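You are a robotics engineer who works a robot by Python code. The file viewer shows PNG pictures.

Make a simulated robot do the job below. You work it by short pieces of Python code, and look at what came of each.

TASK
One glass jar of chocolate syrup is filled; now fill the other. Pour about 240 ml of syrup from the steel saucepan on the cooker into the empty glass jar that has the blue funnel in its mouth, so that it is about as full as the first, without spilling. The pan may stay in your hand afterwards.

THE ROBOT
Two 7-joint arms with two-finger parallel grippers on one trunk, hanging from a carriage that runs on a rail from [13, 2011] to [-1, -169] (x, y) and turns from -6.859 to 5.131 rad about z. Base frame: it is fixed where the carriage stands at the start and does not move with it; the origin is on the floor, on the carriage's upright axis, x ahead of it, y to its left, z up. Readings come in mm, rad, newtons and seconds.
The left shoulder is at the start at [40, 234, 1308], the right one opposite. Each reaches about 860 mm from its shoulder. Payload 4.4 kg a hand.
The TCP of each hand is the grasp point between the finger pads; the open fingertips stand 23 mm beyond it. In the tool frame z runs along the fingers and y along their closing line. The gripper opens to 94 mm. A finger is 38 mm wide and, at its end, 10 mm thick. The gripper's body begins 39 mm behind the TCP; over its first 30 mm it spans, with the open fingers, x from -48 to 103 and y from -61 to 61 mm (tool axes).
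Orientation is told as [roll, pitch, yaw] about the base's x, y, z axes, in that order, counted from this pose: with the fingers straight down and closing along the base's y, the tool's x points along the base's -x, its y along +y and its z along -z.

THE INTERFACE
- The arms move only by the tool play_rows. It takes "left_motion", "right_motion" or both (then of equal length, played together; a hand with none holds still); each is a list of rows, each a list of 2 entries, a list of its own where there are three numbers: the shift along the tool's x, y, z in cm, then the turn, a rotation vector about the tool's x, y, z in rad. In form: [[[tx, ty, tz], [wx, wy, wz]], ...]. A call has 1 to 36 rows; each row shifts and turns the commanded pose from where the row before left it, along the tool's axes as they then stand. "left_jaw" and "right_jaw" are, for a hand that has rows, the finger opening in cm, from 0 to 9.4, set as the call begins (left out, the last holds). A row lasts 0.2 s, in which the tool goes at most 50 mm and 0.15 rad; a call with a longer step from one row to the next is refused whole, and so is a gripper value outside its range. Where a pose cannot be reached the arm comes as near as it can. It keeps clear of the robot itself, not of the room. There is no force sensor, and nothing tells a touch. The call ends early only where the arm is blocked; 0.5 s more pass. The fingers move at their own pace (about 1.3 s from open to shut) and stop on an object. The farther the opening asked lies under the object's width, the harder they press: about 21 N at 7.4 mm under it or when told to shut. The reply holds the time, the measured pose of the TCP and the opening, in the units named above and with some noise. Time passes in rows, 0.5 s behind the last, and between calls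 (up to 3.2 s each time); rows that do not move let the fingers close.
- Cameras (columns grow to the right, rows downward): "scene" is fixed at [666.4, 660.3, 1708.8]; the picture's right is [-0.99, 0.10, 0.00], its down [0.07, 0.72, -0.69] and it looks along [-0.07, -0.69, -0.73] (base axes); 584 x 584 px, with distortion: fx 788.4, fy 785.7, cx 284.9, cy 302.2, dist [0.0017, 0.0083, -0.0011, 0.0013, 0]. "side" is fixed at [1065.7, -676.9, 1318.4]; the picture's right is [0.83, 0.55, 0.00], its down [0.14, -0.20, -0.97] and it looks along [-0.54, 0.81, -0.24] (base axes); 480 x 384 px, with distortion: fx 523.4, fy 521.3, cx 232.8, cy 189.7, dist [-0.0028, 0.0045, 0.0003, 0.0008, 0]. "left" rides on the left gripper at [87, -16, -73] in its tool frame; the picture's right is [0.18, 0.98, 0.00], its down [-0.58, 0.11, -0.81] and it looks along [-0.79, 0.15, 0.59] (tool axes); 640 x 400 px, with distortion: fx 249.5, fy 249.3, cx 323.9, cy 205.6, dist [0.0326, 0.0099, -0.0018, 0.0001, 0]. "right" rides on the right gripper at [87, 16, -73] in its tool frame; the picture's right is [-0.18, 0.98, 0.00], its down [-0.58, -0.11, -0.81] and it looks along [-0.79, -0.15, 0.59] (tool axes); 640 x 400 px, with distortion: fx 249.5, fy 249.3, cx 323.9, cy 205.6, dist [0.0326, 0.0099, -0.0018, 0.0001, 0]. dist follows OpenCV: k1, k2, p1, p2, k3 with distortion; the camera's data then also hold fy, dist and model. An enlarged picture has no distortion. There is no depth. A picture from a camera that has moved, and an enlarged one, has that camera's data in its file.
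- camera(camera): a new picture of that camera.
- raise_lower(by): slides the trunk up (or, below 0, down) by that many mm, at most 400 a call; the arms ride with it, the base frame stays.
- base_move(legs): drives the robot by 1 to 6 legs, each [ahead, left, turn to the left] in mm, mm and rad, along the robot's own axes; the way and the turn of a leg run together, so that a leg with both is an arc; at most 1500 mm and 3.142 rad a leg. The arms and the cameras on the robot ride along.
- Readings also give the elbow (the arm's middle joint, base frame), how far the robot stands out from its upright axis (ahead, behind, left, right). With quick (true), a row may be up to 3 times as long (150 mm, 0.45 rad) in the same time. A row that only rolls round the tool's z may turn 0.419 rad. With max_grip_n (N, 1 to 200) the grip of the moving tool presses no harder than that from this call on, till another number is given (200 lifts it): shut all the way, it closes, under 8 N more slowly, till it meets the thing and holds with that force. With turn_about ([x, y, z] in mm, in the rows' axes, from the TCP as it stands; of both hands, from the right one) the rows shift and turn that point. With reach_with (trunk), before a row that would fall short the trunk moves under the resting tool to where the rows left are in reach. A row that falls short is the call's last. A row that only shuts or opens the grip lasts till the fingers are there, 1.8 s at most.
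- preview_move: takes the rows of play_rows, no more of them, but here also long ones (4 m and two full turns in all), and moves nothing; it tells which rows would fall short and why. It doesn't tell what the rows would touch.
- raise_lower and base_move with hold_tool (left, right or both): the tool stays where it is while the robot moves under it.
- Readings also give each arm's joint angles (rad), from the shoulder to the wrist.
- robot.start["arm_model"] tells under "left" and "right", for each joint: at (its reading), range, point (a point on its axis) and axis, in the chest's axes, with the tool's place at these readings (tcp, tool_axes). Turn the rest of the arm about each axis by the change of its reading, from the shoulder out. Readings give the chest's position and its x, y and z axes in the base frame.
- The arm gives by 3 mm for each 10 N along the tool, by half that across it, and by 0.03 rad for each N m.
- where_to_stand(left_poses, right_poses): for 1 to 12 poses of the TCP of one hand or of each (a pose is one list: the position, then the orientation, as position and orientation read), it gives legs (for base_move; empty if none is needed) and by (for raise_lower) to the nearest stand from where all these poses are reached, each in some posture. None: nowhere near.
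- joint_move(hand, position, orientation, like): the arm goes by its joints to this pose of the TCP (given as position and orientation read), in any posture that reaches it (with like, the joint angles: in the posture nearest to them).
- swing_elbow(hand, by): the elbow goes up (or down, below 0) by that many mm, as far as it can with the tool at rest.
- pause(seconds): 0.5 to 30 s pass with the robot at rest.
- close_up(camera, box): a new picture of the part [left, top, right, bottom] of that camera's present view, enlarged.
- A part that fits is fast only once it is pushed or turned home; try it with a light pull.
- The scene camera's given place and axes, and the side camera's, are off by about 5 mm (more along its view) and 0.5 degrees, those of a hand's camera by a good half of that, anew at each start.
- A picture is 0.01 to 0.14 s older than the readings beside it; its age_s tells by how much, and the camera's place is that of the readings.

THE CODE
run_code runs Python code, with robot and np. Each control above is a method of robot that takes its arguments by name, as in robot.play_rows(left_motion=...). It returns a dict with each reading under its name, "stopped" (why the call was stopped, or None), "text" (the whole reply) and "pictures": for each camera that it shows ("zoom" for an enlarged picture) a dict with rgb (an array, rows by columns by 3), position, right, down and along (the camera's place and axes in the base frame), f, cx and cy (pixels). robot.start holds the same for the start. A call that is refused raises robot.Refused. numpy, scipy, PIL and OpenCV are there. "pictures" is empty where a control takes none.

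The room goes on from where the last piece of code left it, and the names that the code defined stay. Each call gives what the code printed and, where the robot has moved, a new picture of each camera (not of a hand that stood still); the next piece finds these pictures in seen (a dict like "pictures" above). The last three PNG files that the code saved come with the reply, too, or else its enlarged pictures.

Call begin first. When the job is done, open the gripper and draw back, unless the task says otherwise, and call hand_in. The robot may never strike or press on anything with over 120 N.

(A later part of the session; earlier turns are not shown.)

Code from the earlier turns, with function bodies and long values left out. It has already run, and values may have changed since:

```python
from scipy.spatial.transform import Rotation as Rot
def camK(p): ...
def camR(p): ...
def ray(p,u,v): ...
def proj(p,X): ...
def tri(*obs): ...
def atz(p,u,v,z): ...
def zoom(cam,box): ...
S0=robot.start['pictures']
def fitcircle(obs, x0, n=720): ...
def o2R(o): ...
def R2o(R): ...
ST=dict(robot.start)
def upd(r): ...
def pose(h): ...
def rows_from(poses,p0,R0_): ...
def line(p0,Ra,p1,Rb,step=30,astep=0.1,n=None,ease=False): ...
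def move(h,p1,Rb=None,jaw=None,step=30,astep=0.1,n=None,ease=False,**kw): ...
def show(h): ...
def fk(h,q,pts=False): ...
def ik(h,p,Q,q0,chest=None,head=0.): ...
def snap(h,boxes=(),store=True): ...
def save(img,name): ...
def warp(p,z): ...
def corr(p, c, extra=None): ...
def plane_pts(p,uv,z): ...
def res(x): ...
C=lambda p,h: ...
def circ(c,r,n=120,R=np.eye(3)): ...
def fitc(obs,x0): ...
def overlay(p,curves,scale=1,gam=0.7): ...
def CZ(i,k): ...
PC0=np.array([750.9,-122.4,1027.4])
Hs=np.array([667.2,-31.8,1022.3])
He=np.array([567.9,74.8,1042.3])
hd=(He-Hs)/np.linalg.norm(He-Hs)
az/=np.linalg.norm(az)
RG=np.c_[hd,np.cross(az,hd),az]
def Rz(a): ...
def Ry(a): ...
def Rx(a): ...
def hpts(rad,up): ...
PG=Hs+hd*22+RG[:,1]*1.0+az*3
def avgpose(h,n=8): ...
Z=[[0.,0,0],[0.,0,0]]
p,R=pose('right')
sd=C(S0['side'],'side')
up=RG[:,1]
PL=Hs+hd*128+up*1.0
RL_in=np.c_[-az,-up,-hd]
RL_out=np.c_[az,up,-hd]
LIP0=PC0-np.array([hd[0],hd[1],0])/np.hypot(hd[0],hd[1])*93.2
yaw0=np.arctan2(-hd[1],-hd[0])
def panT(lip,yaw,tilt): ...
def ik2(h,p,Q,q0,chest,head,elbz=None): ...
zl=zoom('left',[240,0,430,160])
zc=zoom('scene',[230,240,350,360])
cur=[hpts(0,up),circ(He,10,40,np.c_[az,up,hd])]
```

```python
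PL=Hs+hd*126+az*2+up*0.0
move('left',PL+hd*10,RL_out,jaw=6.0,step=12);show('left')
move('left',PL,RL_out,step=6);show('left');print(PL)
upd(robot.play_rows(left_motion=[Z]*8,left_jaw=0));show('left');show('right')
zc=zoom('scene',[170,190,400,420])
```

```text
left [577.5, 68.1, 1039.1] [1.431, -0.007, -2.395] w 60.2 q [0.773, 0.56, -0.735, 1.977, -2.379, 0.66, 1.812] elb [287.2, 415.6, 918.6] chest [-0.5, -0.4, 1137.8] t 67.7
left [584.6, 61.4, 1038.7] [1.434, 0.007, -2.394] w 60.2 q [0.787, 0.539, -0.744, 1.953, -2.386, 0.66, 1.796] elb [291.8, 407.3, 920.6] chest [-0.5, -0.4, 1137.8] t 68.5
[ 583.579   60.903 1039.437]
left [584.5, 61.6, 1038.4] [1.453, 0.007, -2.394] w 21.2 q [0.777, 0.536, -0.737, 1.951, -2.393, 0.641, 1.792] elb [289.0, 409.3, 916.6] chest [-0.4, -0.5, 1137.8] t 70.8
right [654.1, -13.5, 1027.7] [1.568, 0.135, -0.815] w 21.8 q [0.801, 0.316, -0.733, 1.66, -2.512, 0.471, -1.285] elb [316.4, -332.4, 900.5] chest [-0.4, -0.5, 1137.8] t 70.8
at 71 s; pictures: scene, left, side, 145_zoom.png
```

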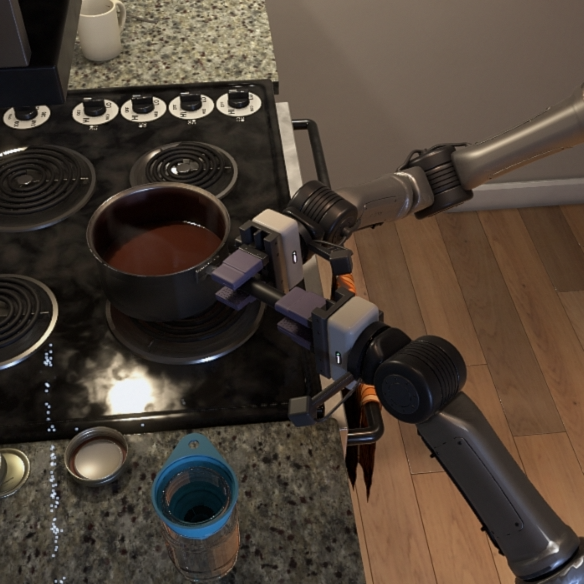

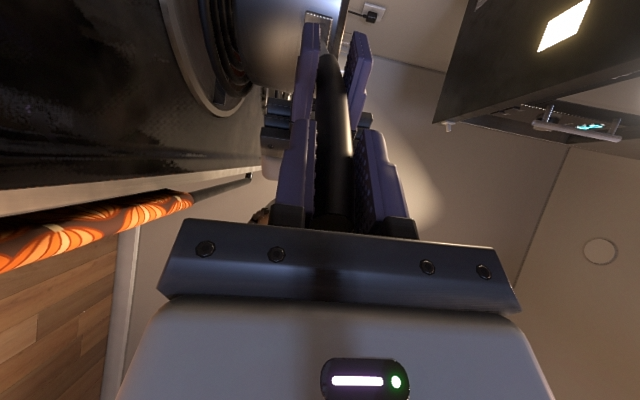

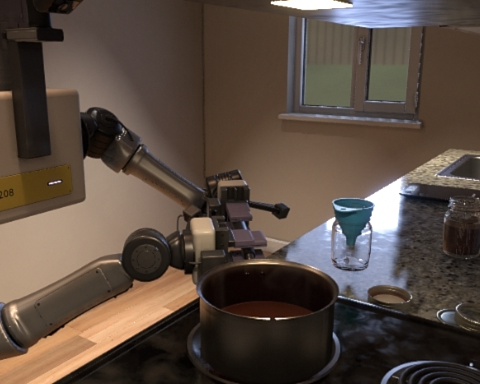

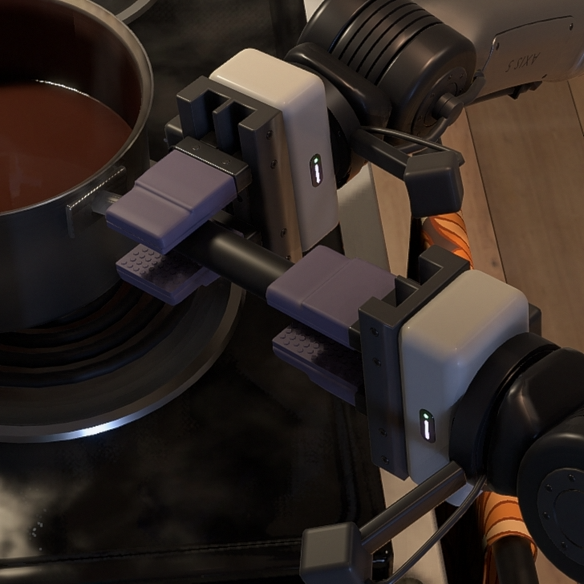

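```python
G={'right':(np.array([654.1,-13.5,1027.5]),RG),'left':(np.array([584.5,61.5,1038.6]),RL_out)}
NOM=dict(lip=LIP0.copy(),yaw=yaw0,tilt=0.)
def handposes(lip,yaw,tilt):
    A,t=panT(lip,yaw,tilt);return {h:(A@G[h][0]+t,A@G[h][1]) for h in G}
def panrows(path):
    st=handposes(NOM['lip'],NOM['yaw'],NOM['tilt']);hp=[handposes(*w) for w in path]
    return {h+'_motion':rows_from([x[h] for x in hp],*st[h]) for h in G}
def panpath(lip=None,yaw=None,tilt=None,n=10,ease=True):
    a=np.r_[NOM['lip'],NOM['yaw'],NOM['tilt']]
    b=np.r_[NOM['lip'] if lip is None else lip,NOM['yaw'] if yaw is None else yaw,NOM['tilt'] if tilt is None else tilt]
    ts=np.arange(1,n+1)/n
    if ease: ts=(1-np.cos(np.pi*ts))/2
    return [((a+(b-a)*t)[:3],(a+(b-a)*t)[3],(a+(b-a)*t)[4]) for t in ts]
def panplay(path):
    r=upd(robot.play_rows(**panrows(path)))
    NOM.update(lip=np.array(path[-1][0]),yaw=path[-1][1],tilt=path[-1][2]);return r
def panmove(**k): return panplay(panpath(**k))
def status():
    hp=handposes(NOM['lip'],NOM['yaw'],NOM['tilt'])
    print('NOM',NOM['lip'],round(NOM['yaw'],3),round(np.degrees(NOM['tilt']),2),'t',ST['clock'],'chest',ST['chest position'],ST['robot x, y, heading'])
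    for h in G:
        p,R=pose(h);print(' ',h,'dp',(p-hp[h][0]).round(1),'dr',Rot.from_matrix(R@hp[h][1].T).as_rotvec().round(3),'w',ST[h+'_gripper_width'],'q',ST[h+'_joint angles'])
r=panmove(lip=LIP0+[0,0,25],n=10);status()
upd(robot.pause(seconds=1));status()
def rimpts(lip,yaw,tilt,r=93.2,dz=0,n=90):
    A,t=panT(lip,yaw,tilt);return circ(PC0+[0,0,dz],r,n)@A.T+t
z1=zoom('side',[170,200,360,384]);z2=zoom('scene',[60,140,340,380])
cur=[rimpts(**NOM),rimpts(**NOM,r=88,dz=-88)]
save(overlay(C(z1,'side'),cur,1.5),'c0.png');save(overlay(C(z2,'scene'),cur,1.2),'c1.png')
```

```text
NOM [ 814.426 -190.596 1052.4  ] -0.821 0.0 t 73.3 chest [-0.6, -0.7, 1137.8] [-3.2, 0.4, 0.0]
  right dp [-0.5 -0.  -1.3] dr [-0.    -0.002  0.002] w 43.3 q [0.834, 0.314, -0.717, 1.679, -2.505, 0.517, -1.269]
  left dp [-0.7 -2.5  0.2] dr [ 0.028  0.016 -0.001] w 21.4 q [0.84, 0.531, -0.73, 1.967, -2.36, 0.745, 1.813]
NOM [ 814.426 -190.596 1052.4  ] -0.821 0.0 t 74.4 chest [-1.8, 0.5, 1136.9] [-3.2, 0.4, 0.0]
  right dp [-1.6  0.8 -4.2] dr [0.016 0.013 0.004] w 23.1 q [0.824, 0.307, -0.71, 1.677, -2.506, 0.517, -1.258]
  left dp [-1.1 -0.5  0.4] dr [ 0.017  0.007 -0.   ] w 21.2 q [0.836, 0.529, -0.724, 1.969, -2.363, 0.738, 1.815]
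at 74 s; pictures: scene, right, left, side, c0.png, c1.png
```

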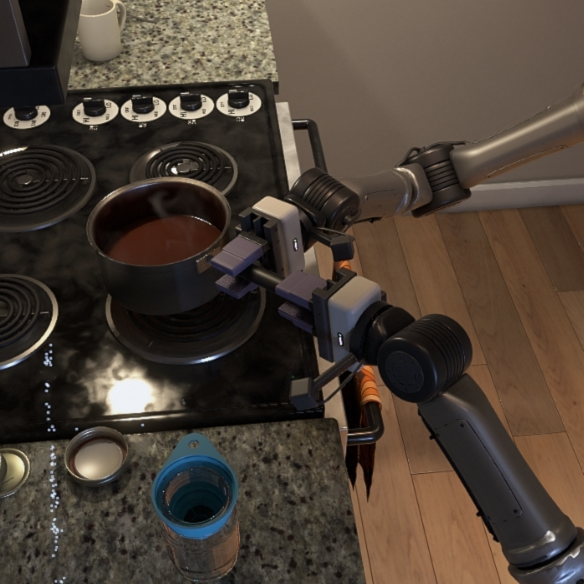

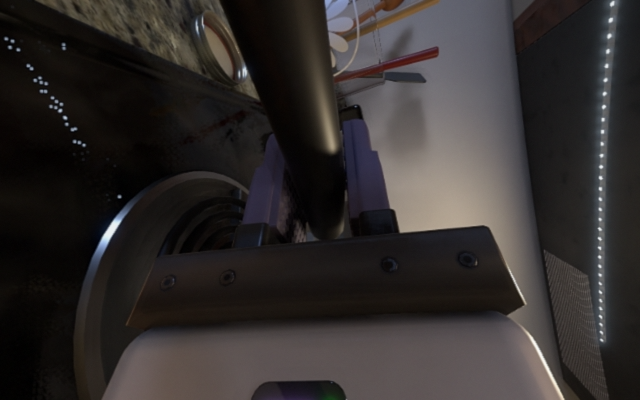

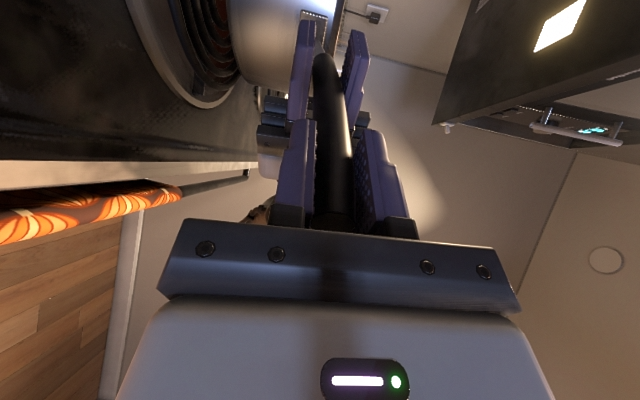

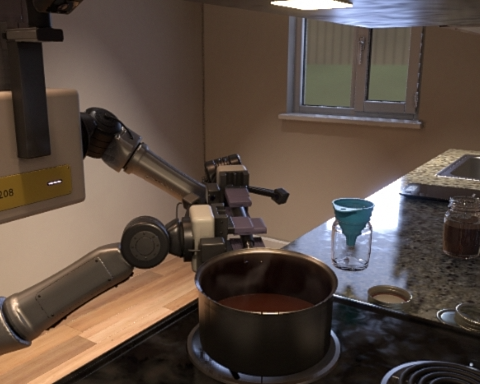

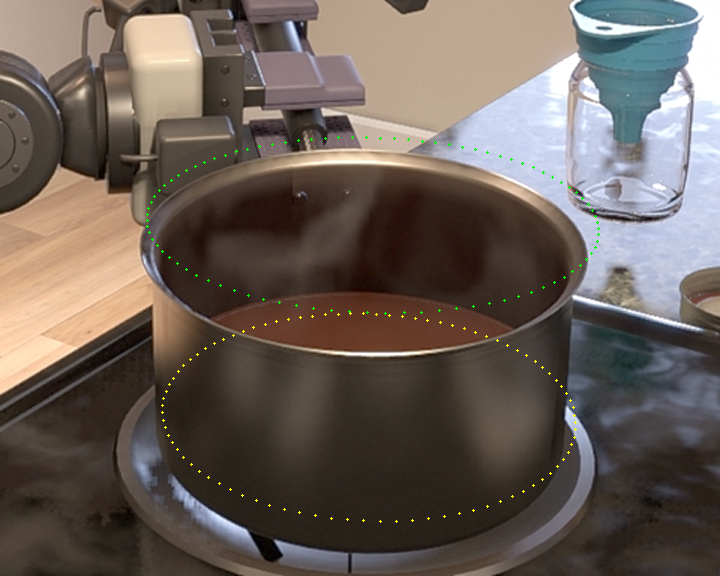

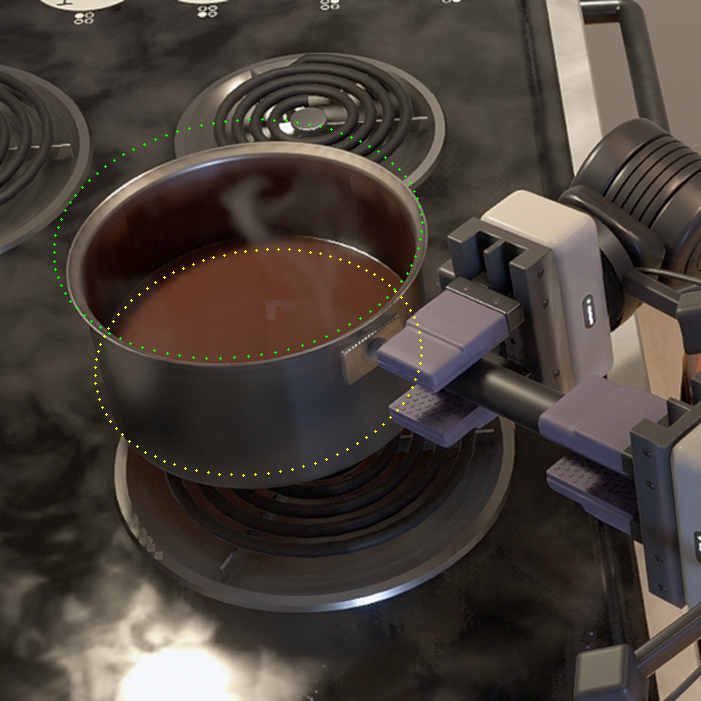

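```python
print(r['text'])
for i in range(3):
    r2=upd(robot.pause(seconds=1));status()
for i in range(3):
    r2=upd(robot.play_rows(left_motion=[Z]*(1+2*i),right_motion=[Z]*(1+2*i),left_jaw=0,right_jaw=0));status()
print(r2['text'])
```

```text
clock: 73.3
left_position: [583.8, 59.0, 1063.8]
left_orientation: [1.403, 0.008, -2.393]
left_gripper_width: 21.4
left_joint angles: [0.84, 0.531, -0.73, 1.967, -2.36, 0.745, 1.813]
left_elbow: [304.5, 407.7, 931.2]
right_position: [653.6, -13.5, 1051.2]
right_orientation: [1.572, 0.135, -0.819]
right_gripper_width: 43.3
right_joint angles: [0.834, 0.314, -0.717, 1.679, -2.505, 0.517, -1.269]
right_elbow: [323.8, -328.2, 908.1]
left joints allow a turn about the tool's z of: [5.585, -1.92]
right joints allow a turn about the tool's z of: [2.269, -2.269]
trunk travel left (down, up): [-355.0, 415.0]
robot x, y, heading: [-3.2, 0.4, 0.0]
stands out: [686.0, 94.0, 486.0, 409.0]
chest position: [-0.6, -0.7, 1137.8]
chest axes: [[1.0, 0.0, -0.0004], [0.0, 1.0, -0.0001], [0.0004, 0.0001, 1.0]]
NOM [ 814.426 -190.596 1052.4  ] -0.821 0.0 t 75.4 chest [-1.8, 0.6, 1136.9] [-3.2, 0.4, 0.0]
  right dp [-1.6  0.8 -3.9] dr [0.017 0.012 0.003] w 23.1 q [0.824, 0.307, -0.71, 1.677, -2.506, 0.517, -1.258]
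  left dp [-1.1 -0.5  0.5] dr [ 0.017  0.007 -0.   ] w 21.2 q [0.836, 0.529, -0.723, 1.969, -2.365, 0.737, 1.815]
NOM [ 814.426 -190.596 1052.4  ] -0.821 0.0 t 76.4 chest [-1.8, 0.6, 1136.9] [-3.2, 0.4, 0.0]
  right dp [-1.6  0.8 -3.9] dr [0.017 0.012 0.003] w 23.1 q [0.824, 0.307, -0.71, 1.677, -2.506, 0.517, -1.258]
  left dp [-1.1 -0.5  0.4] dr [ 0.017  0.007 -0.   ] w 21.2 q [0.836, 0.529, -0.723, 1.969, -2.365, 0.737, 1.815]
NOM [ 814.426 -190.596 1052.4  ] -0.821 0.0 t 77.4 chest [-1.8, 0.6, 1136.9] [-3.2, 0.4, 0.0]
  right dp [-1.6  0.8 -3.9] dr [0.017 0.012 0.003] w 23.1 q [0.824, 0.307, -0.71, 1.677, -2.506, 0.517, -1.258]
  left dp [-1.1 -0.5  0.4] dr [ 0.017  0.007 -0.   ] w 21.2 q [0.836, 0.529, -0.723, 1.969, -2.365, 0.737, 1.815]
NOM [ 814.426 -190.596 1052.4  ] -0.821 0.0 t 77.7 chest [-1.8, 0.6, 1136.9] [-3.2, 0.4, 0.0]
  right dp [-1.6  0.8 -3.9] dr [0.017 0.012 0.003] w 23.1 q [0.824, 0.307, -0.71, 1.677, -2.506, 0.517, -1.258]
  left dp [-1.1 -0.5  0.4] dr [ 0.017  0.007 -0.   ] w 21.2 q [0.836, 0.529, -0.723, 1.969, -2.365, 0.737, 1.815]
NOM [ 814.426 -190.596 1052.4  ] -0.821 0.0 t 78.4 chest [-1.8, 0.6, 1136.9] [-3.2, 0.4, 0.0]
  right dp [-1.6  0.8 -3.9] dr [0.017 0.012 0.003] w 23.1 q [0.824, 0.307, -0.71, 1.677, -2.506, 0.517, -1.258]
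  left dp [-1.1 -0.5  0.4] dr [ 0.017  0.007 -0.   ] w 21.2 q [0.836, 0.529, -0.723, 1.969, -2.365, 0.737, 1.815]
NOM [ 814.426 -190.596 1052.4  ] -0.821 0.0 t 79.5 chest [-1.8, 0.6, 1136.9] [-3.2, 0.4, 0.0]
  right dp [-1.6  0.8 -3.9] dr [0.017 0.012 0.003] w 23.1 q [0.824, 0.307, -0.71, 1.677, -2.506, 0.517, -1.258]
  left dp [-1.1 -0.5  0.4] dr [ 0.017  0.007 -0.   ] w 21.2 q [0.836, 0.529, -0.723, 1.969, -2.365, 0.737, 1.815]
clock: 79.5
left_position: [583.4, 61.0, 1064.0]
left_orientation: [1.417, 0.007, -2.392]
left_gripper_width: 21.2
left_joint angles: [0.836, 0.529, -0.723, 1.969, -2.365, 0.737, 1.815]
left_elbow: [303.9, 406.3, 928.3]
right_position: [652.5, -12.7, 1048.6]
right_orientation: [1.574, 0.157, -0.817]
right_gripper_width: 23.1
right_joint angles: [0.824, 0.307, -0.71, 1.677, -2.506, 0.517, -1.258]
right_elbow: [321.5, -327.2, 910.4]
left joints allow a turn about the tool's z of: [5.585, -1.92]
right joints allow a turn about the tool's z of: [2.269, -2.269]
trunk travel left (down, up): [-355.0, 415.0]
robot x, y, heading: [-3.2, 0.4, 0.0]
stands out: [684.0, 94.0, 485.0, 406.0]
chest position: [-1.8, 0.6, 1136.9]
chest axes: [[1.0, 0.0, -0.0011], [0.0, 1.0, 0.0002], [0.0011, -0.0002, 1.0]]
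at 80 s; pictures: scene, side
```

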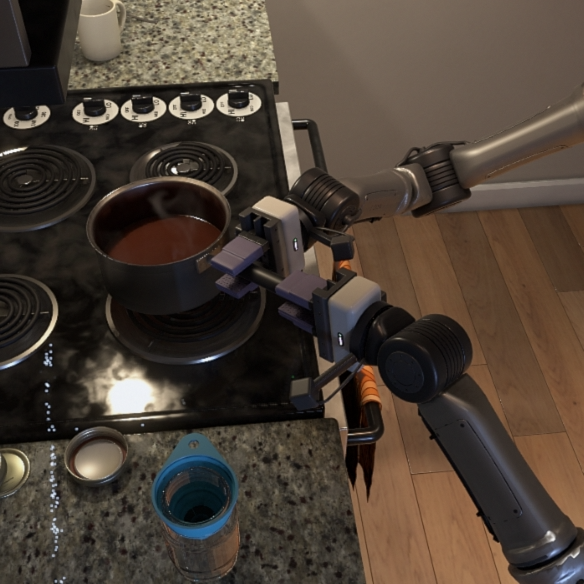

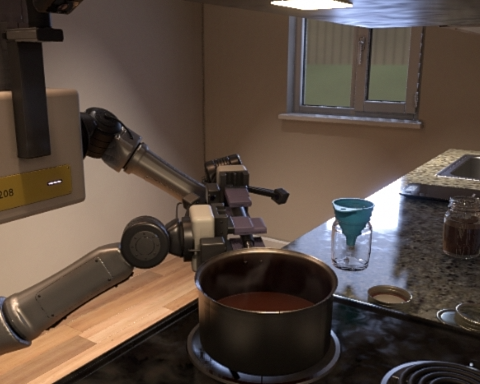

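```python
def panplay(path,jaw=True):
    k=dict(left_jaw=0,right_jaw=0) if jaw else {}
    r=upd(robot.play_rows(**panrows(path),**k))
    NOM.update(lip=np.array(path[-1][0]),yaw=path[-1][1],tilt=path[-1][2]);return r
def brief():
    hp=handposes(NOM['lip'],NOM['yaw'],NOM['tilt'])
    print(ST['clock'],NOM['lip'].round(1),round(np.degrees(NOM['tilt']),2),'wR',ST['right_gripper_width'],'wL',ST['left_gripper_width'],'dR',(pose('right')[0]-hp['right'][0]).round(1),'dL',(pose('left')[0]-hp['left'][0]).round(1))
for dz in (20,15,10,5,2,7,12,17,22,27,32):
    panplay(panpath(lip=LIP0+[0,0,dz],n=2,ease=False),jaw=False);brief()
panplay(panpath(lip=LIP0+[0,0,22],n=10),jaw=False);brief()
panplay(panpath(lip=LIP0+[0,0,32],n=10),jaw=True);brief()
status()
```

```text
80.4 [ 814.4 -190.6 1047.4] 0.0 wR 23.0 wL 21.4 dR [-1.2 -0.3 -4.4] dL [-1.2 -1.6  2.9]
81.1 [ 814.4 -190.6 1042.4] 0.0 wR 22.8 wL 21.3 dR [-1.3  0.3 -2.3] dL [-1.6 -2.   3.4]
81.7 [ 814.4 -190.6 1037.4] 0.0 wR 22.7 wL 21.3 dR [-2.1  0.8 -2.4] dL [-0.5 -0.9  2.2]
82.4 [ 814.4 -190.6 1032.4] 0.0 wR 21.9 wL 21.3 dR [-1.1  0.9 -0.3] dL [-1.2  0.4  3.1]
83.1 [ 814.4 -190.6 1029.4] 0.0 wR 21.9 wL 21.3 dR [-0.2  2.2  0.1] dL [-1.  -0.   3.7]
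83.7 [ 814.4 -190.6 1034.4] 0.0 wR 21.9 wL 21.3 dR [ 0.6 -1.1 -2.8] dL [-0.8 -0.5  0.7]
84.6 [ 814.4 -190.6 1039.4] 0.0 wR 22.6 wL 21.3 dR [-1.7 -0.8 -3.4] dL [-0.2 -0.9  1.1]
85.9 [ 814.4 -190.6 1044.4] 0.0 wR 22.6 wL 21.3 dR [ 1.2 -0.6 -0.6] dL [ 0.5 -1.1  3.2]
86.7 [ 814.4 -190.6 1049.4] 0.0 wR 22.5 wL 21.3 dR [-1.1 -1.8 -1.9] dL [-1.1 -1.5  2.8]
87.6 [ 814.4 -190.6 1054.4] 0.0 wR 22.5 wL 21.3 dR [ 0.1  0.4 -1.8] dL [-1.7 -1.1  3.1]
88.4 [ 814.4 -190.6 1059.4] 0.0 wR 22.5 wL 21.3 dR [-0.8  1.3 -1.4] dL [-1.1  0.2  2.2]
90.5 [ 814.4 -190.6 1049.4] 0.0 wR 22.5 wL 21.3 dR [ 0.3 -1.1 -0.6] dL [-0.8 -0.7  3.2]
92.8 [ 814.4 -190.6 1059.4] 0.0 wR 22.4 wL 21.3 dR [ 1.   0.1 -1.7] dL [-1.1 -1.1  3.4]
NOM [ 814.426 -190.596 1059.4  ] -0.821 0.0 t 92.8 chest [-1.5, 0.4, 1138.1] [-3.2, 0.4, 0.0]
  right dp [ 1.   0.1 -1.7] dr [0.017 0.013 0.005] w 22.4 q [0.838, 0.305, -0.705, 1.679, -2.499, 0.531, -1.257]
  left dp [-1.1 -1.1  3.4] dr [ 0.004 -0.001 -0.002] w 21.3 q [0.845, 0.529, -0.723, 1.969, -2.365, 0.728, 1.822]
at 93 s; pictures: scene, right, left, side
```

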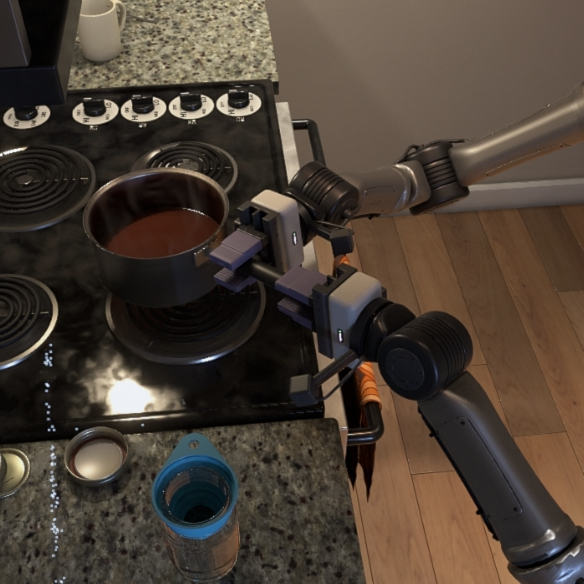

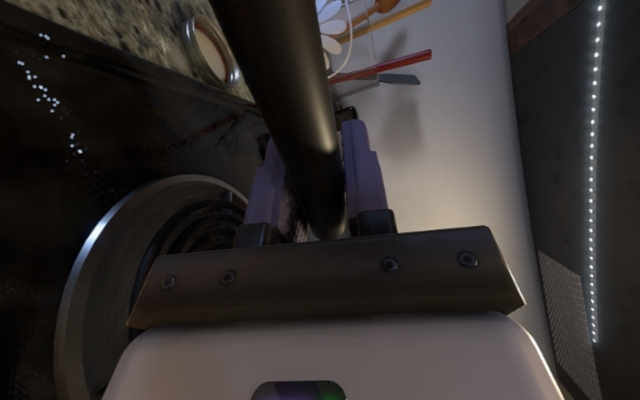

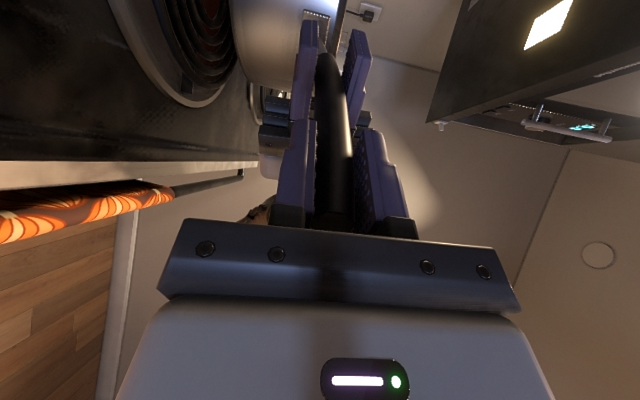

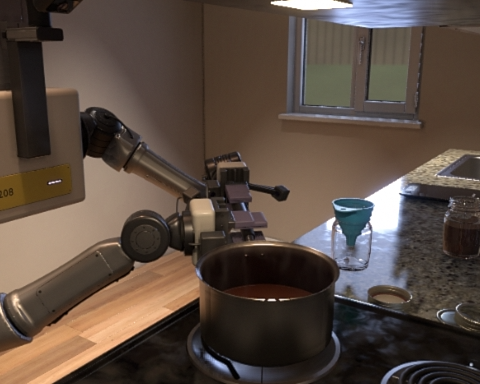

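```python
def frame2(pr_,pl_,Rr,Rl):
    x=pl_-pr_;x/=np.linalg.norm(x);y=Rr[:,1]+Rl[:,1];y-=x*(x@y);y/=np.linalg.norm(y);return np.c_[x,y,np.cross(x,y)]
F0=frame2(G['right'][0],G['left'][0],RG,RL_out)
def panest():
    a,Ra=pose('right');b,Rb=pose('left')
    A=frame2(a,b,Ra,Rb)@F0.T;t=a-A@G['right'][0];return A,t
def estrim(r=93.2,dz=0,n=90):
    A,t=panest();return circ(PC0+[0,0,dz],r,n)@A.T+t
def estinfo():
    A,t=panest();n=A[:,2];P=estrim(n=721);low=P[P[:,2].argmin()]
    return dict(lip=(A@LIP0+t).round(1),low=low.round(1),tilt=round(float(np.degrees(np.arccos(n[2]))),2),dir=round(float(np.degrees(np.arctan2(n[1],n[0]))),1))
c0=np.array(ST['chest position'])
upd(robot.raise_lower(by=50));NOM['lip']=NOM['lip']+[0,0,50];brief()
upd(robot.raise_lower(by=110));NOM['lip']=NOM['lip']+[0,0,110];status();print(estinfo())
z1=zoom('side',[170,100,380,290]);z2=zoom('scene',[20,40,330,330])
cur=[estrim(),estrim(88,-88)]
save(overlay(C(z1,'side'),cur,1.5),'c0.png');save(overlay(C(z2,'scene'),cur,1.2),'c1.png')
```

```text
94.0 [ 814.4 -190.6 1109.4] 0.0 wR 22.4 wL 21.3 dR [ 0.9 -0.4 -2.4] dL [-1.9  0.1  3.3]
NOM [ 814.426 -190.596 1219.4  ] -0.821 0.0 t 95.9 chest [-0.7, 0.3, 1296.2] [-3.2, 0.4, 0.0]
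  right dp [-1.1  1.1 -2.6] dr [0.018 0.012 0.004] w 22.5 q [0.84, 0.307, -0.709, 1.681, -2.503, 0.531, -1.248]
  left dp [-1.9 -0.   1.8] dr [ 0.008  0.001 -0.004] w 21.3 q [0.852, 0.534, -0.73, 1.969, -2.361, 0.728, 1.829]
{'lip': array([ 815.4, -187.3, 1206.6]), 'low': array([ 805.4, -195.6, 1206.6]), 'tilt': 2.47, 'dir': -54.3}
at 96 s; pictures: scene, right, left, side, c0.png, c1.png
```

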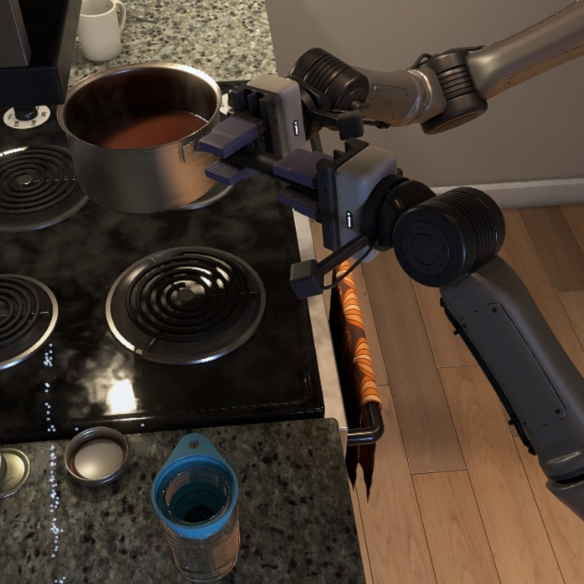

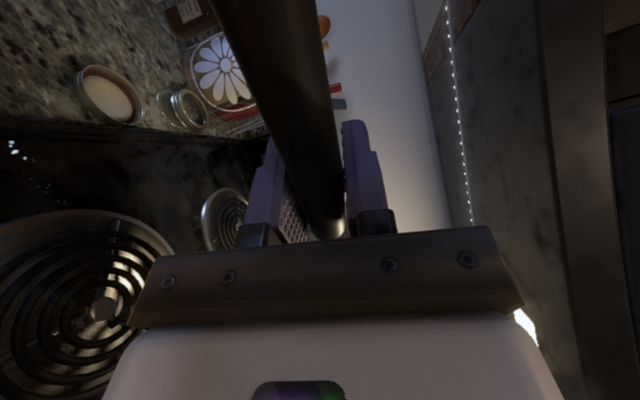

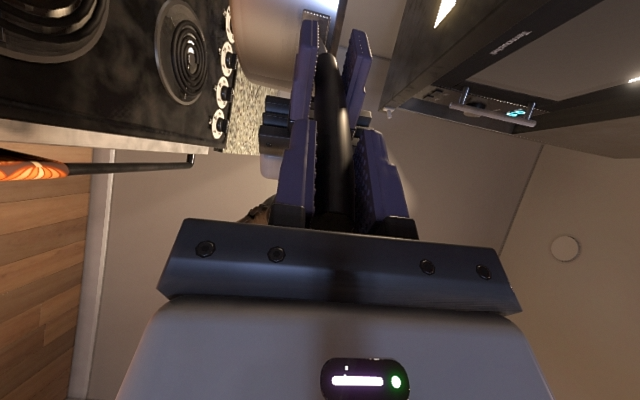

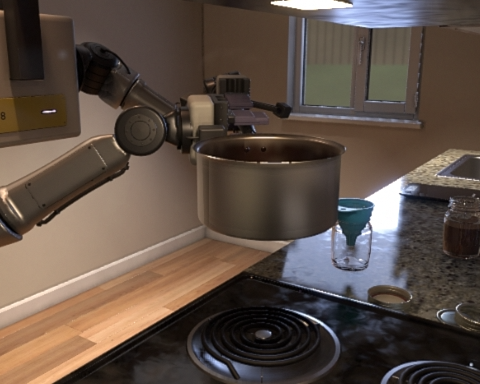

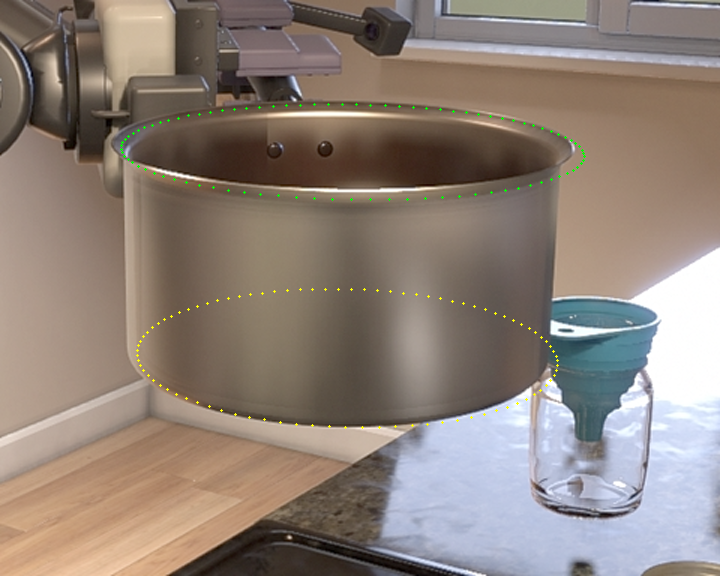

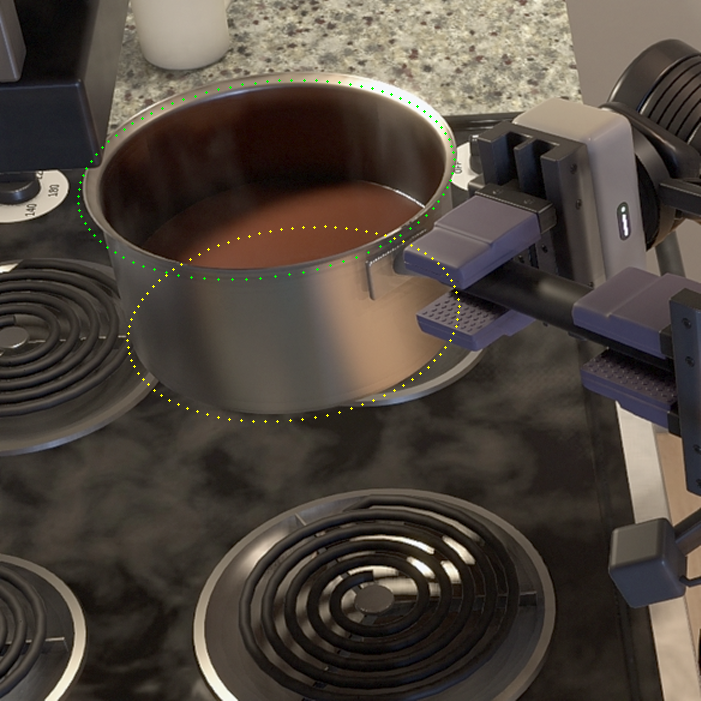

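```python
def turn(a):
    x0,y0,h0=ST['robot x, y, heading']
    upd(robot.base_move(legs=[[0,0,a]]))
    x1,y1,h1=ST['robot x, y, heading']
    NOM['lip']=Rz(h1-h0)@(NOM['lip']-[x0,y0,0])+[x1,y1,0];NOM['yaw']+=h1-h0
turn(0.1);status();print(estinfo())
turn(0.15);status();print(estinfo())
```

```text
NOM [ 830.957 -110.277 1219.4  ] -0.726 0.0 t 96.9 chest [-1.7, -0.1, 1297.1] [-1.1, 2.3, 0.095]
  right dp [-2.5 -0.9 -1.3] dr [0.007 0.008 0.005] w 22.5 q [0.845, 0.309, -0.712, 1.682, -2.506, 0.534, -1.253]
  left dp [-2.8 -2.7  3. ] dr [ 0.003 -0.003 -0.005] w 21.3 q [0.852, 0.534, -0.73, 1.969, -2.36, 0.723, 1.826]
{'lip': array([ 830.6, -108.5, 1207.9]), 'low': array([ 824.5, -114.9, 1207.9]), 'tilt': 2.46, 'dir': -46.4}
NOM [ 841.478   14.086 1219.4  ] -0.572 0.0 t 98.5 chest [-1.6, 0.2, 1297.1] [2.0, -2.3, 0.249]
  right dp [-4.8  0.3 -1. ] dr [ 0.012  0.019 -0.   ] w 22.5 q [0.841, 0.307, -0.707, 1.682, -2.506, 0.538, -1.246]
  left dp [-5.  -0.3  4.7] dr [ 0.012  0.007 -0.006] w 21.3 q [0.859, 0.534, -0.731, 1.969, -2.353, 0.737, 1.827]
{'lip': array([ 837.2,   15.8, 1205.3]), 'low': array([ 833.1,    9.8, 1205.3]), 'tilt': 3.15, 'dir': -36.7}
at 99 s; pictures: scene, right, left, side
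```

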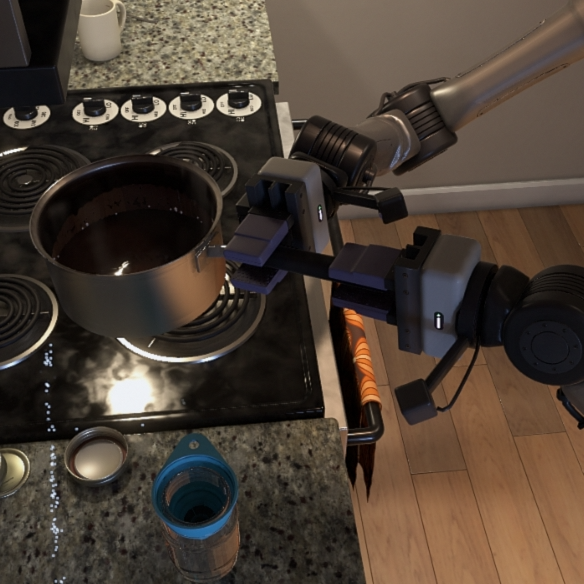

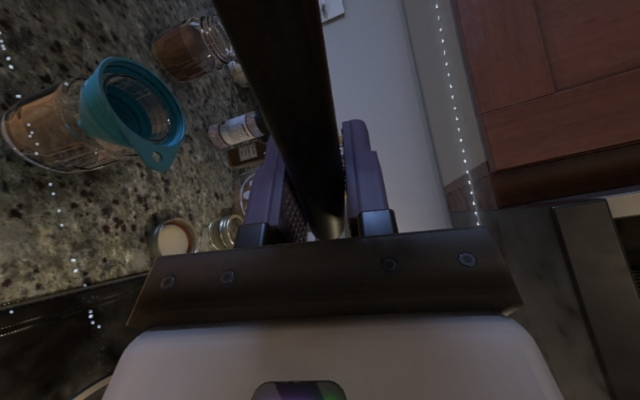

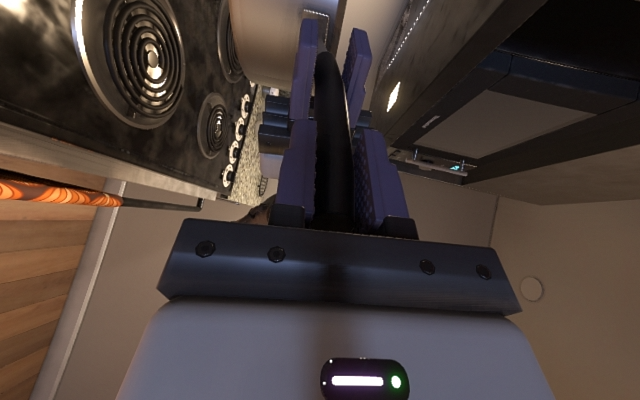

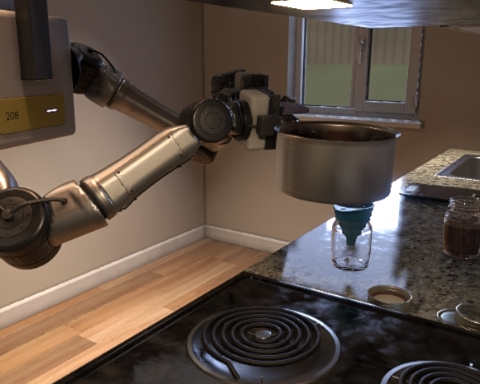

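```python
def Hlip(th): return (13+29*np.cos(th)-4.2)/np.sin(th)
for head,by,cz,yw in [(0.45,0,1350,-0.1),(0.45,0,1400,-0.1),(0.55,-60,1400,-0.05),(0.55,-60,1400,-0.2),(0.65,-100,1400,0.0),(0.35,0,1400,-0.2)]:
    ql=np.array(ST['left_joint angles']);qr=np.array(ST['right_joint angles']);print(head,by,cz,yw)
    for deg in (25,38,50,62):
        th=np.radians(deg);hp=handposes([700,277,1043+(Hlip(th) if deg>30 else 100)],yw,th);ch=np.array([0,by,cz],float)
        ql,el,ell=ik2('left',*hp['left'],ql,ch,head);qr,er,elr=ik2('right',*hp['right'],qr,ch,head)
        print('  ',deg,'L',ql.round(2),round(el),ell.round(),'| R',qr.round(2),round(er),elr.round())
```

```text
0.45 0 1350 -0.1
   25 L [ 0.99  0.63 -0.75  2.31 -2.38  1.47  2.27] 0 [  93.  533. 1197.] | R [ 0.72  0.23 -0.74  1.81 -2.28  0.57 -1.09] 0 [ 403. -139. 1089.]
   38 L [ 1.16  0.5  -0.8   2.08 -2.21  1.64  2.22] 0 [ 151.  512. 1234.] | R [ 0.73  0.23 -0.69  1.74 -2.14  0.57 -1.02] 0 [ 404. -137. 1091.]
   50 L [ 1.33  0.35 -0.84  1.76 -2.08  1.79  2.13] 0 [ 207.  478. 1285.] | R [ 0.78  0.21 -0.62  1.66 -2.02  0.62 -0.92] 0 [ 415. -128. 1105.]
   62 L [ 1.5   0.16 -0.88  1.32 -2.02  1.88  1.98] 0 [ 255.  425. 1343.] | R [ 0.84  0.2  -0.56  1.54 -1.88  0.67 -0.85] 0 [ 428. -118. 1123.]
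0.45 0 1400 -0.1
   25 L [ 0.85  0.64 -0.76  2.31 -2.49  1.39  2.23] 0 [  70.  523. 1210.] | R [ 0.68  0.27 -0.81  1.76 -2.24  0.44 -1.17] 0 [ 394. -156. 1128.]
   38 L [ 1.03  0.51 -0.8   2.1  -2.31  1.59  2.18] 0 [ 134.  506. 1245.] | R [ 0.7   0.27 -0.77  1.69 -2.06  0.44 -1.11] 0 [ 400. -155. 1133.]
   50 L [ 1.22  0.36 -0.83  1.8  -2.17  1.75  2.11] 0 [ 196.  476. 1295.] | R [ 0.75  0.26 -0.71  1.61 -1.92  0.49 -1.03] 0 [ 412. -147. 1147.]
   62 L [ 1.39  0.18 -0.87  1.38 -2.1   1.85  1.98] 0 [ 249.  427. 1352.] | R [ 0.8   0.25 -0.65  1.5  -1.76  0.55 -0.98] 0 [ 424. -137. 1163.]
0.55 -60 1400 -0.05
   25 L [ 0.89  0.61 -0.78  2.2  -2.44  1.31  2.15] 0 [  32.  466. 1217.] | R [ 0.71  0.27 -0.79  1.69 -2.22  0.42 -1.18] 0 [ 415. -173. 1135.]
   38 L [ 1.07  0.48 -0.83  1.98 -2.28  1.51  2.1 ] 0 [  97.  453. 1254.] | R [ 0.73  0.27 -0.76  1.62 -2.04  0.41 -1.14] 0 [ 421. -172. 1141.]
   50 L [ 1.26  0.32 -0.87  1.67 -2.15  1.68  2.02] 0 [ 162.  425. 1307.] | R [ 0.78  0.27 -0.7   1.54 -1.88  0.47 -1.06] 0 [ 432. -164. 1155.]
   62 L [ 1.44  0.12 -0.91  1.22 -2.09  1.78  1.87] 0 [ 220.  373. 1369.] | R [ 0.83  0.25 -0.63  1.43 -1.73  0.53 -1.02] 0 [ 442. -152. 1172.]
0.55 -60 1400 -0.2
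   25 L [ 0.92  0.73 -0.78  2.07 -2.17  1.11  1.89] 0 [   2.  489. 1240.] | R [ 0.63  0.08 -0.66  1.63 -2.55  0.5  -1.09] 0 [ 368. -122. 1113.]
   38 L [ 1.12  0.58 -0.86  1.88 -2.08  1.35  1.87] 0 [  72.  477. 1276.] | R [ 0.64  0.08 -0.6   1.58 -2.4   0.5  -1.02] 0 [ 373. -122. 1116.]
   50 L [ 1.31  0.4  -0.93  1.59 -1.99  1.56  1.82] 0 [ 144.  447. 1327.] | R [ 0.69  0.08 -0.53  1.53 -2.28  0.54 -0.93] 0 [ 386. -116. 1129.]
   62 L [ 1.49  0.17 -0.99  1.15 -1.95  1.7   1.68] 0 [ 211.  388. 1387.] | R [ 0.75  0.08 -0.46  1.44 -2.13  0.59 -0.86] 0 [ 401. -110. 1146.]
0.65 -100 1400 0.0
   25 L [ 0.94  0.53 -0.83  2.09 -2.43  1.28  2.1 ] 0 [  13.  416. 1219.] | R [ 0.72  0.33 -0.77  1.68 -2.18  0.4  -1.2 ] 0 [ 437. -189. 1142.]
   38 L [ 1.11  0.4  -0.87  1.87 -2.28  1.47  2.04] 0 [  75.  406. 1260.] | R [ 0.74  0.33 -0.74  1.6  -1.98  0.39 -1.16] 0 [ 442. -187. 1148.]
   50 L [ 1.29  0.23 -0.9   1.54 -2.16  1.63  1.95] 0 [ 140.  379. 1317.] | R [ 0.79  0.33 -0.68  1.52 -1.82  0.45 -1.1 ] 0 [ 452. -178. 1162.]
   62 L [ 1.48  0.01 -0.92  1.03 -2.1   1.72  1.78] 0 [ 202.  321. 1386.] | R [ 0.84  0.31 -0.62  1.41 -1.67  0.52 -1.06] 0 [ 460. -165. 1178.]
0.35 0 1400 -0.2
   25 L [ 0.79  0.88 -0.67  2.32 -2.33  1.21  2.15] 0 [  49.  561. 1238.] | R [ 0.68  0.07 -0.81  1.63 -2.39  0.47 -1.15] 0 [ 358. -123. 1123.]
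   38 L [ 1.01  0.73 -0.76  2.13 -2.17  1.47  2.1 ] 0 [ 123.  542. 1263.] | R [ 0.7   0.07 -0.77  1.57 -2.23  0.46 -1.08] 0 [ 363. -123. 1128.]
   50 L [ 1.22  0.55 -0.82  1.85 -2.04  1.68  2.04] 0 [ 195.  509. 1305.] | R [ 0.75  0.07 -0.7   1.5  -2.09  0.51 -1.  ] 0 [ 376. -117. 1142.]
   62 L [ 1.39  0.36 -0.89  1.47 -1.99  1.82  1.93] 0 [ 256.  458. 1356.] | R [ 0.81  0.06 -0.63  1.4  -1.94  0.56 -0.94] 0 [ 390. -110. 1160.]
at 99 s; pictures: none, as the robot has not moved
```

```python
def leg(dx,dy,a=0.):
    x0,y0,h0=ST['robot x, y, heading']
    d=Rz(-h0)@[dx,dy,0]
    upd(robot.base_move(legs=[[float(d[0]),float(d[1]),float(a)]]))
    x1,y1,h1=ST['robot x, y, heading']
    NOM['lip']=Rz(h1-h0)@(NOM['lip']-[x0,y0,0])+[x1,y1,0];NOM['yaw']+=h1-h0
upd(robot.raise_lower(by=70));NOM['lip']=NOM['lip']+[0,0,70];brief()
leg(-0.4,-55);brief()
turn(0.15);brief()
turn(0.15);status();print(estinfo())
```

```text
102.0 [ 841.5   14.1 1289.4] 0.0 wR 22.5 wL 21.3 dR [-5.9  1.1 -2.3] dL [-6.  -0.7  3.9]
103.2 [ 838.5  -38.  1289.4] 0.0 wR 22.5 wL 21.3 dR [-3.7 -3.1 -1.2] dL [-3.1 -3.8  4.8]
104.8 [ 826.3   86.3 1289.4] 0.0 wR 22.6 wL 21.3 dR [-2.6 -1.8 -1.5] dL [-3.2 -3.7  6. ]
NOM [ 795.49   204.846 1289.4  ] -0.276 0.0 t 106.3 chest [-1.5, -54.3, 1367.3] [-2.7, -55.7, 0.545]
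  right dp [-0.6 -1.3 -1.7] dr [ 0.003  0.061 -0.001] w 22.6 q [0.834, 0.295, -0.688, 1.686, -2.499, 0.564, -1.23]
  left dp [-0.7 -2.6  8.3] dr [ 0.016  0.048 -0.011] w 21.3 q [0.892, 0.536, -0.742, 1.969, -2.325, 0.785, 1.834]
{'lip': array([ 794.7,  206.9, 1264.9]), 'low': array([ 795.1,  208.5, 1264.9]), 'tilt': 5.49, 'dir': -13.9}
at 106 s; pictures: scene, right, left, side
```

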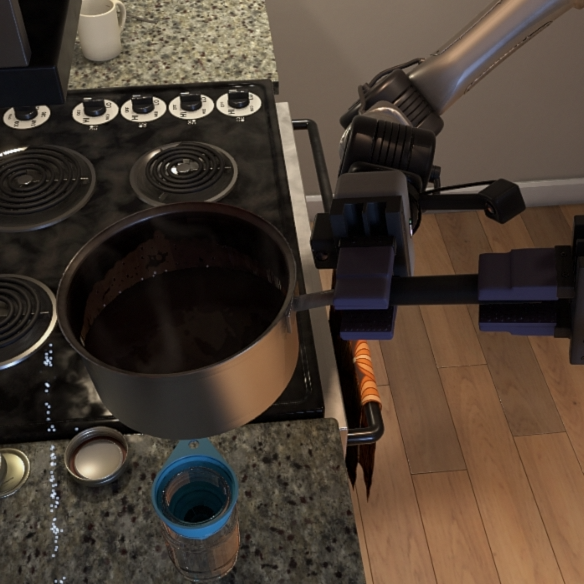

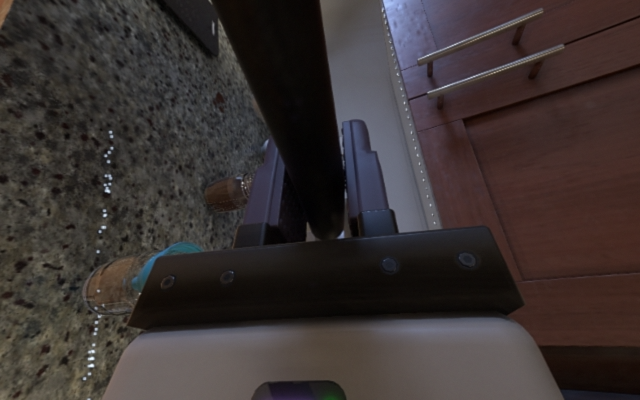

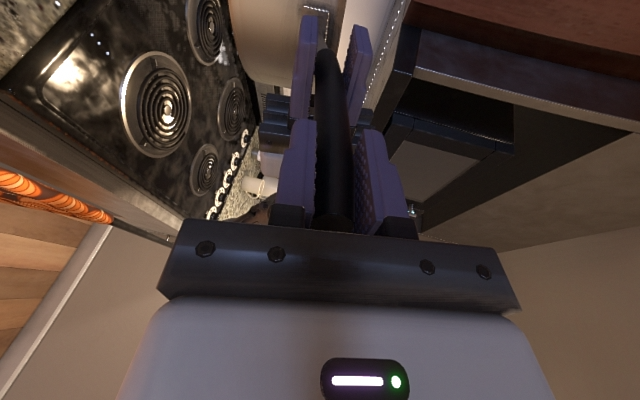

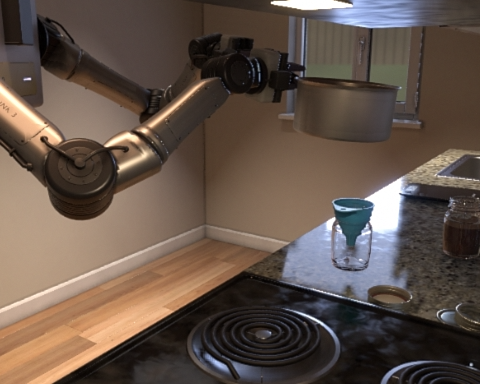

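```python
OFF=np.zeros(3)
def est():
    A,t=panest();t=t+OFF
    B=A@Rz(yaw0)  # x: pour dir, z: pan axis
    yaw=np.arctan2(-B[0,1],B[1,1]);tilt=np.arctan2(-B[2,0],B[2,2]);roll=np.arcsin(B[2,1])
    return A@LIP0+t,yaw,tilt,roll
def pe():
    l,y,t,r=est();print('t',ST['clock'],'lip',l.round(1),'yaw',round(y,3),'tilt',round(np.degrees(t),2),'roll',round(np.degrees(r),2),'w',ST['right_gripper_width'],ST['left_gripper_width'],'gap',round(np.linalg.norm(pose('left')[0]-pose('right')[0]),1))
def steprows(dl=(0,0,0),dyaw=0.,dtilt=0.,n=10,ease=True,hold=0):
    l,y,t,_=est();dl=np.array(dl,float)
    ts=np.arange(1,n+1)/n
    if ease: ts=(1-np.cos(np.pi*ts))/2
    ts=np.r_[ts,np.ones(hold)]
    out={}
    for h in('left','right'):
        p,R=pose(h);ps=[]
        for s in ts:
            D=Rz(y+dyaw*s)@Ry(dtilt*s)@Rz(-y);ps.append((l+dl*s+D@(p-l),D@R))
        out[h+'_motion']=rows_from(ps,p,R)
    return out
def step(**k):
    r=upd(robot.play_rows(**steprows(**k),left_jaw=0,right_jaw=0));return r
def goto(lip,yaw=None,tilt=None,**k):
    l,y,t,_=est()
    return step(dl=np.array(lip)-l,dyaw=0 if yaw is None else yaw-y,dtilt=0 if tilt is None else np.radians(tilt)-t,**k)
pe()
l,y,t,_=est()
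print(robot.preview_move(**steprows(dl=np.array([700,277,1175])-l,dyaw=-0.12-y,dtilt=np.radians(22)-t,n=30))['text'])
goto([700,277,1175],-0.12,22,n=30);pe();show('left');show('right')
def estrim(r=93.2,dz=0,n=90):
    A,t=panest();return circ(PC0+[0,0,dz],r,n)@A.T+t+OFF
z1=zoom('side',[240,90,400,280]);z2=zoom('scene',[130,290,424,584])
cur=[estrim(),estrim(88,-88)]
save(overlay(C(z1,'side'),cur,1.8),'c0.png');save(overlay(C(z2,'scene'),cur,1.4),'c1.png')
```

```text
t 106.3 lip [ 794.7  206.9 1264.9] yaw -0.262 tilt 5.49 roll -0.11 w 22.6 21.3 gap 104.2
every row is in reach
t 114.8 lip [ 700.4  283.5 1175.7] yaw -0.099 tilt 22.03 roll 0.23 w 22.5 21.3 gap 103.2
left [389.9, 317.4, 1314.2] [1.086, -0.005, -1.714] w 21.3 q [0.955, 0.679, -0.714, 2.189, -2.276, 1.21, 2.058] elb [22.2, 490.6, 1212.2] chest [-1.3, -54.5, 1367.1] t 114.8
right [480.4, 308.4, 1265.4] [1.543, 0.492, -0.139] w 22.5 q [0.735, 0.157, -0.686, 1.747, -2.463, 0.627, -1.084] elb [404.0, -130.1, 1107.2] chest [-1.3, -54.5, 1367.1] t 114.8
at 115 s; pictures: scene, right, left, side, c0.png, c1.png
```

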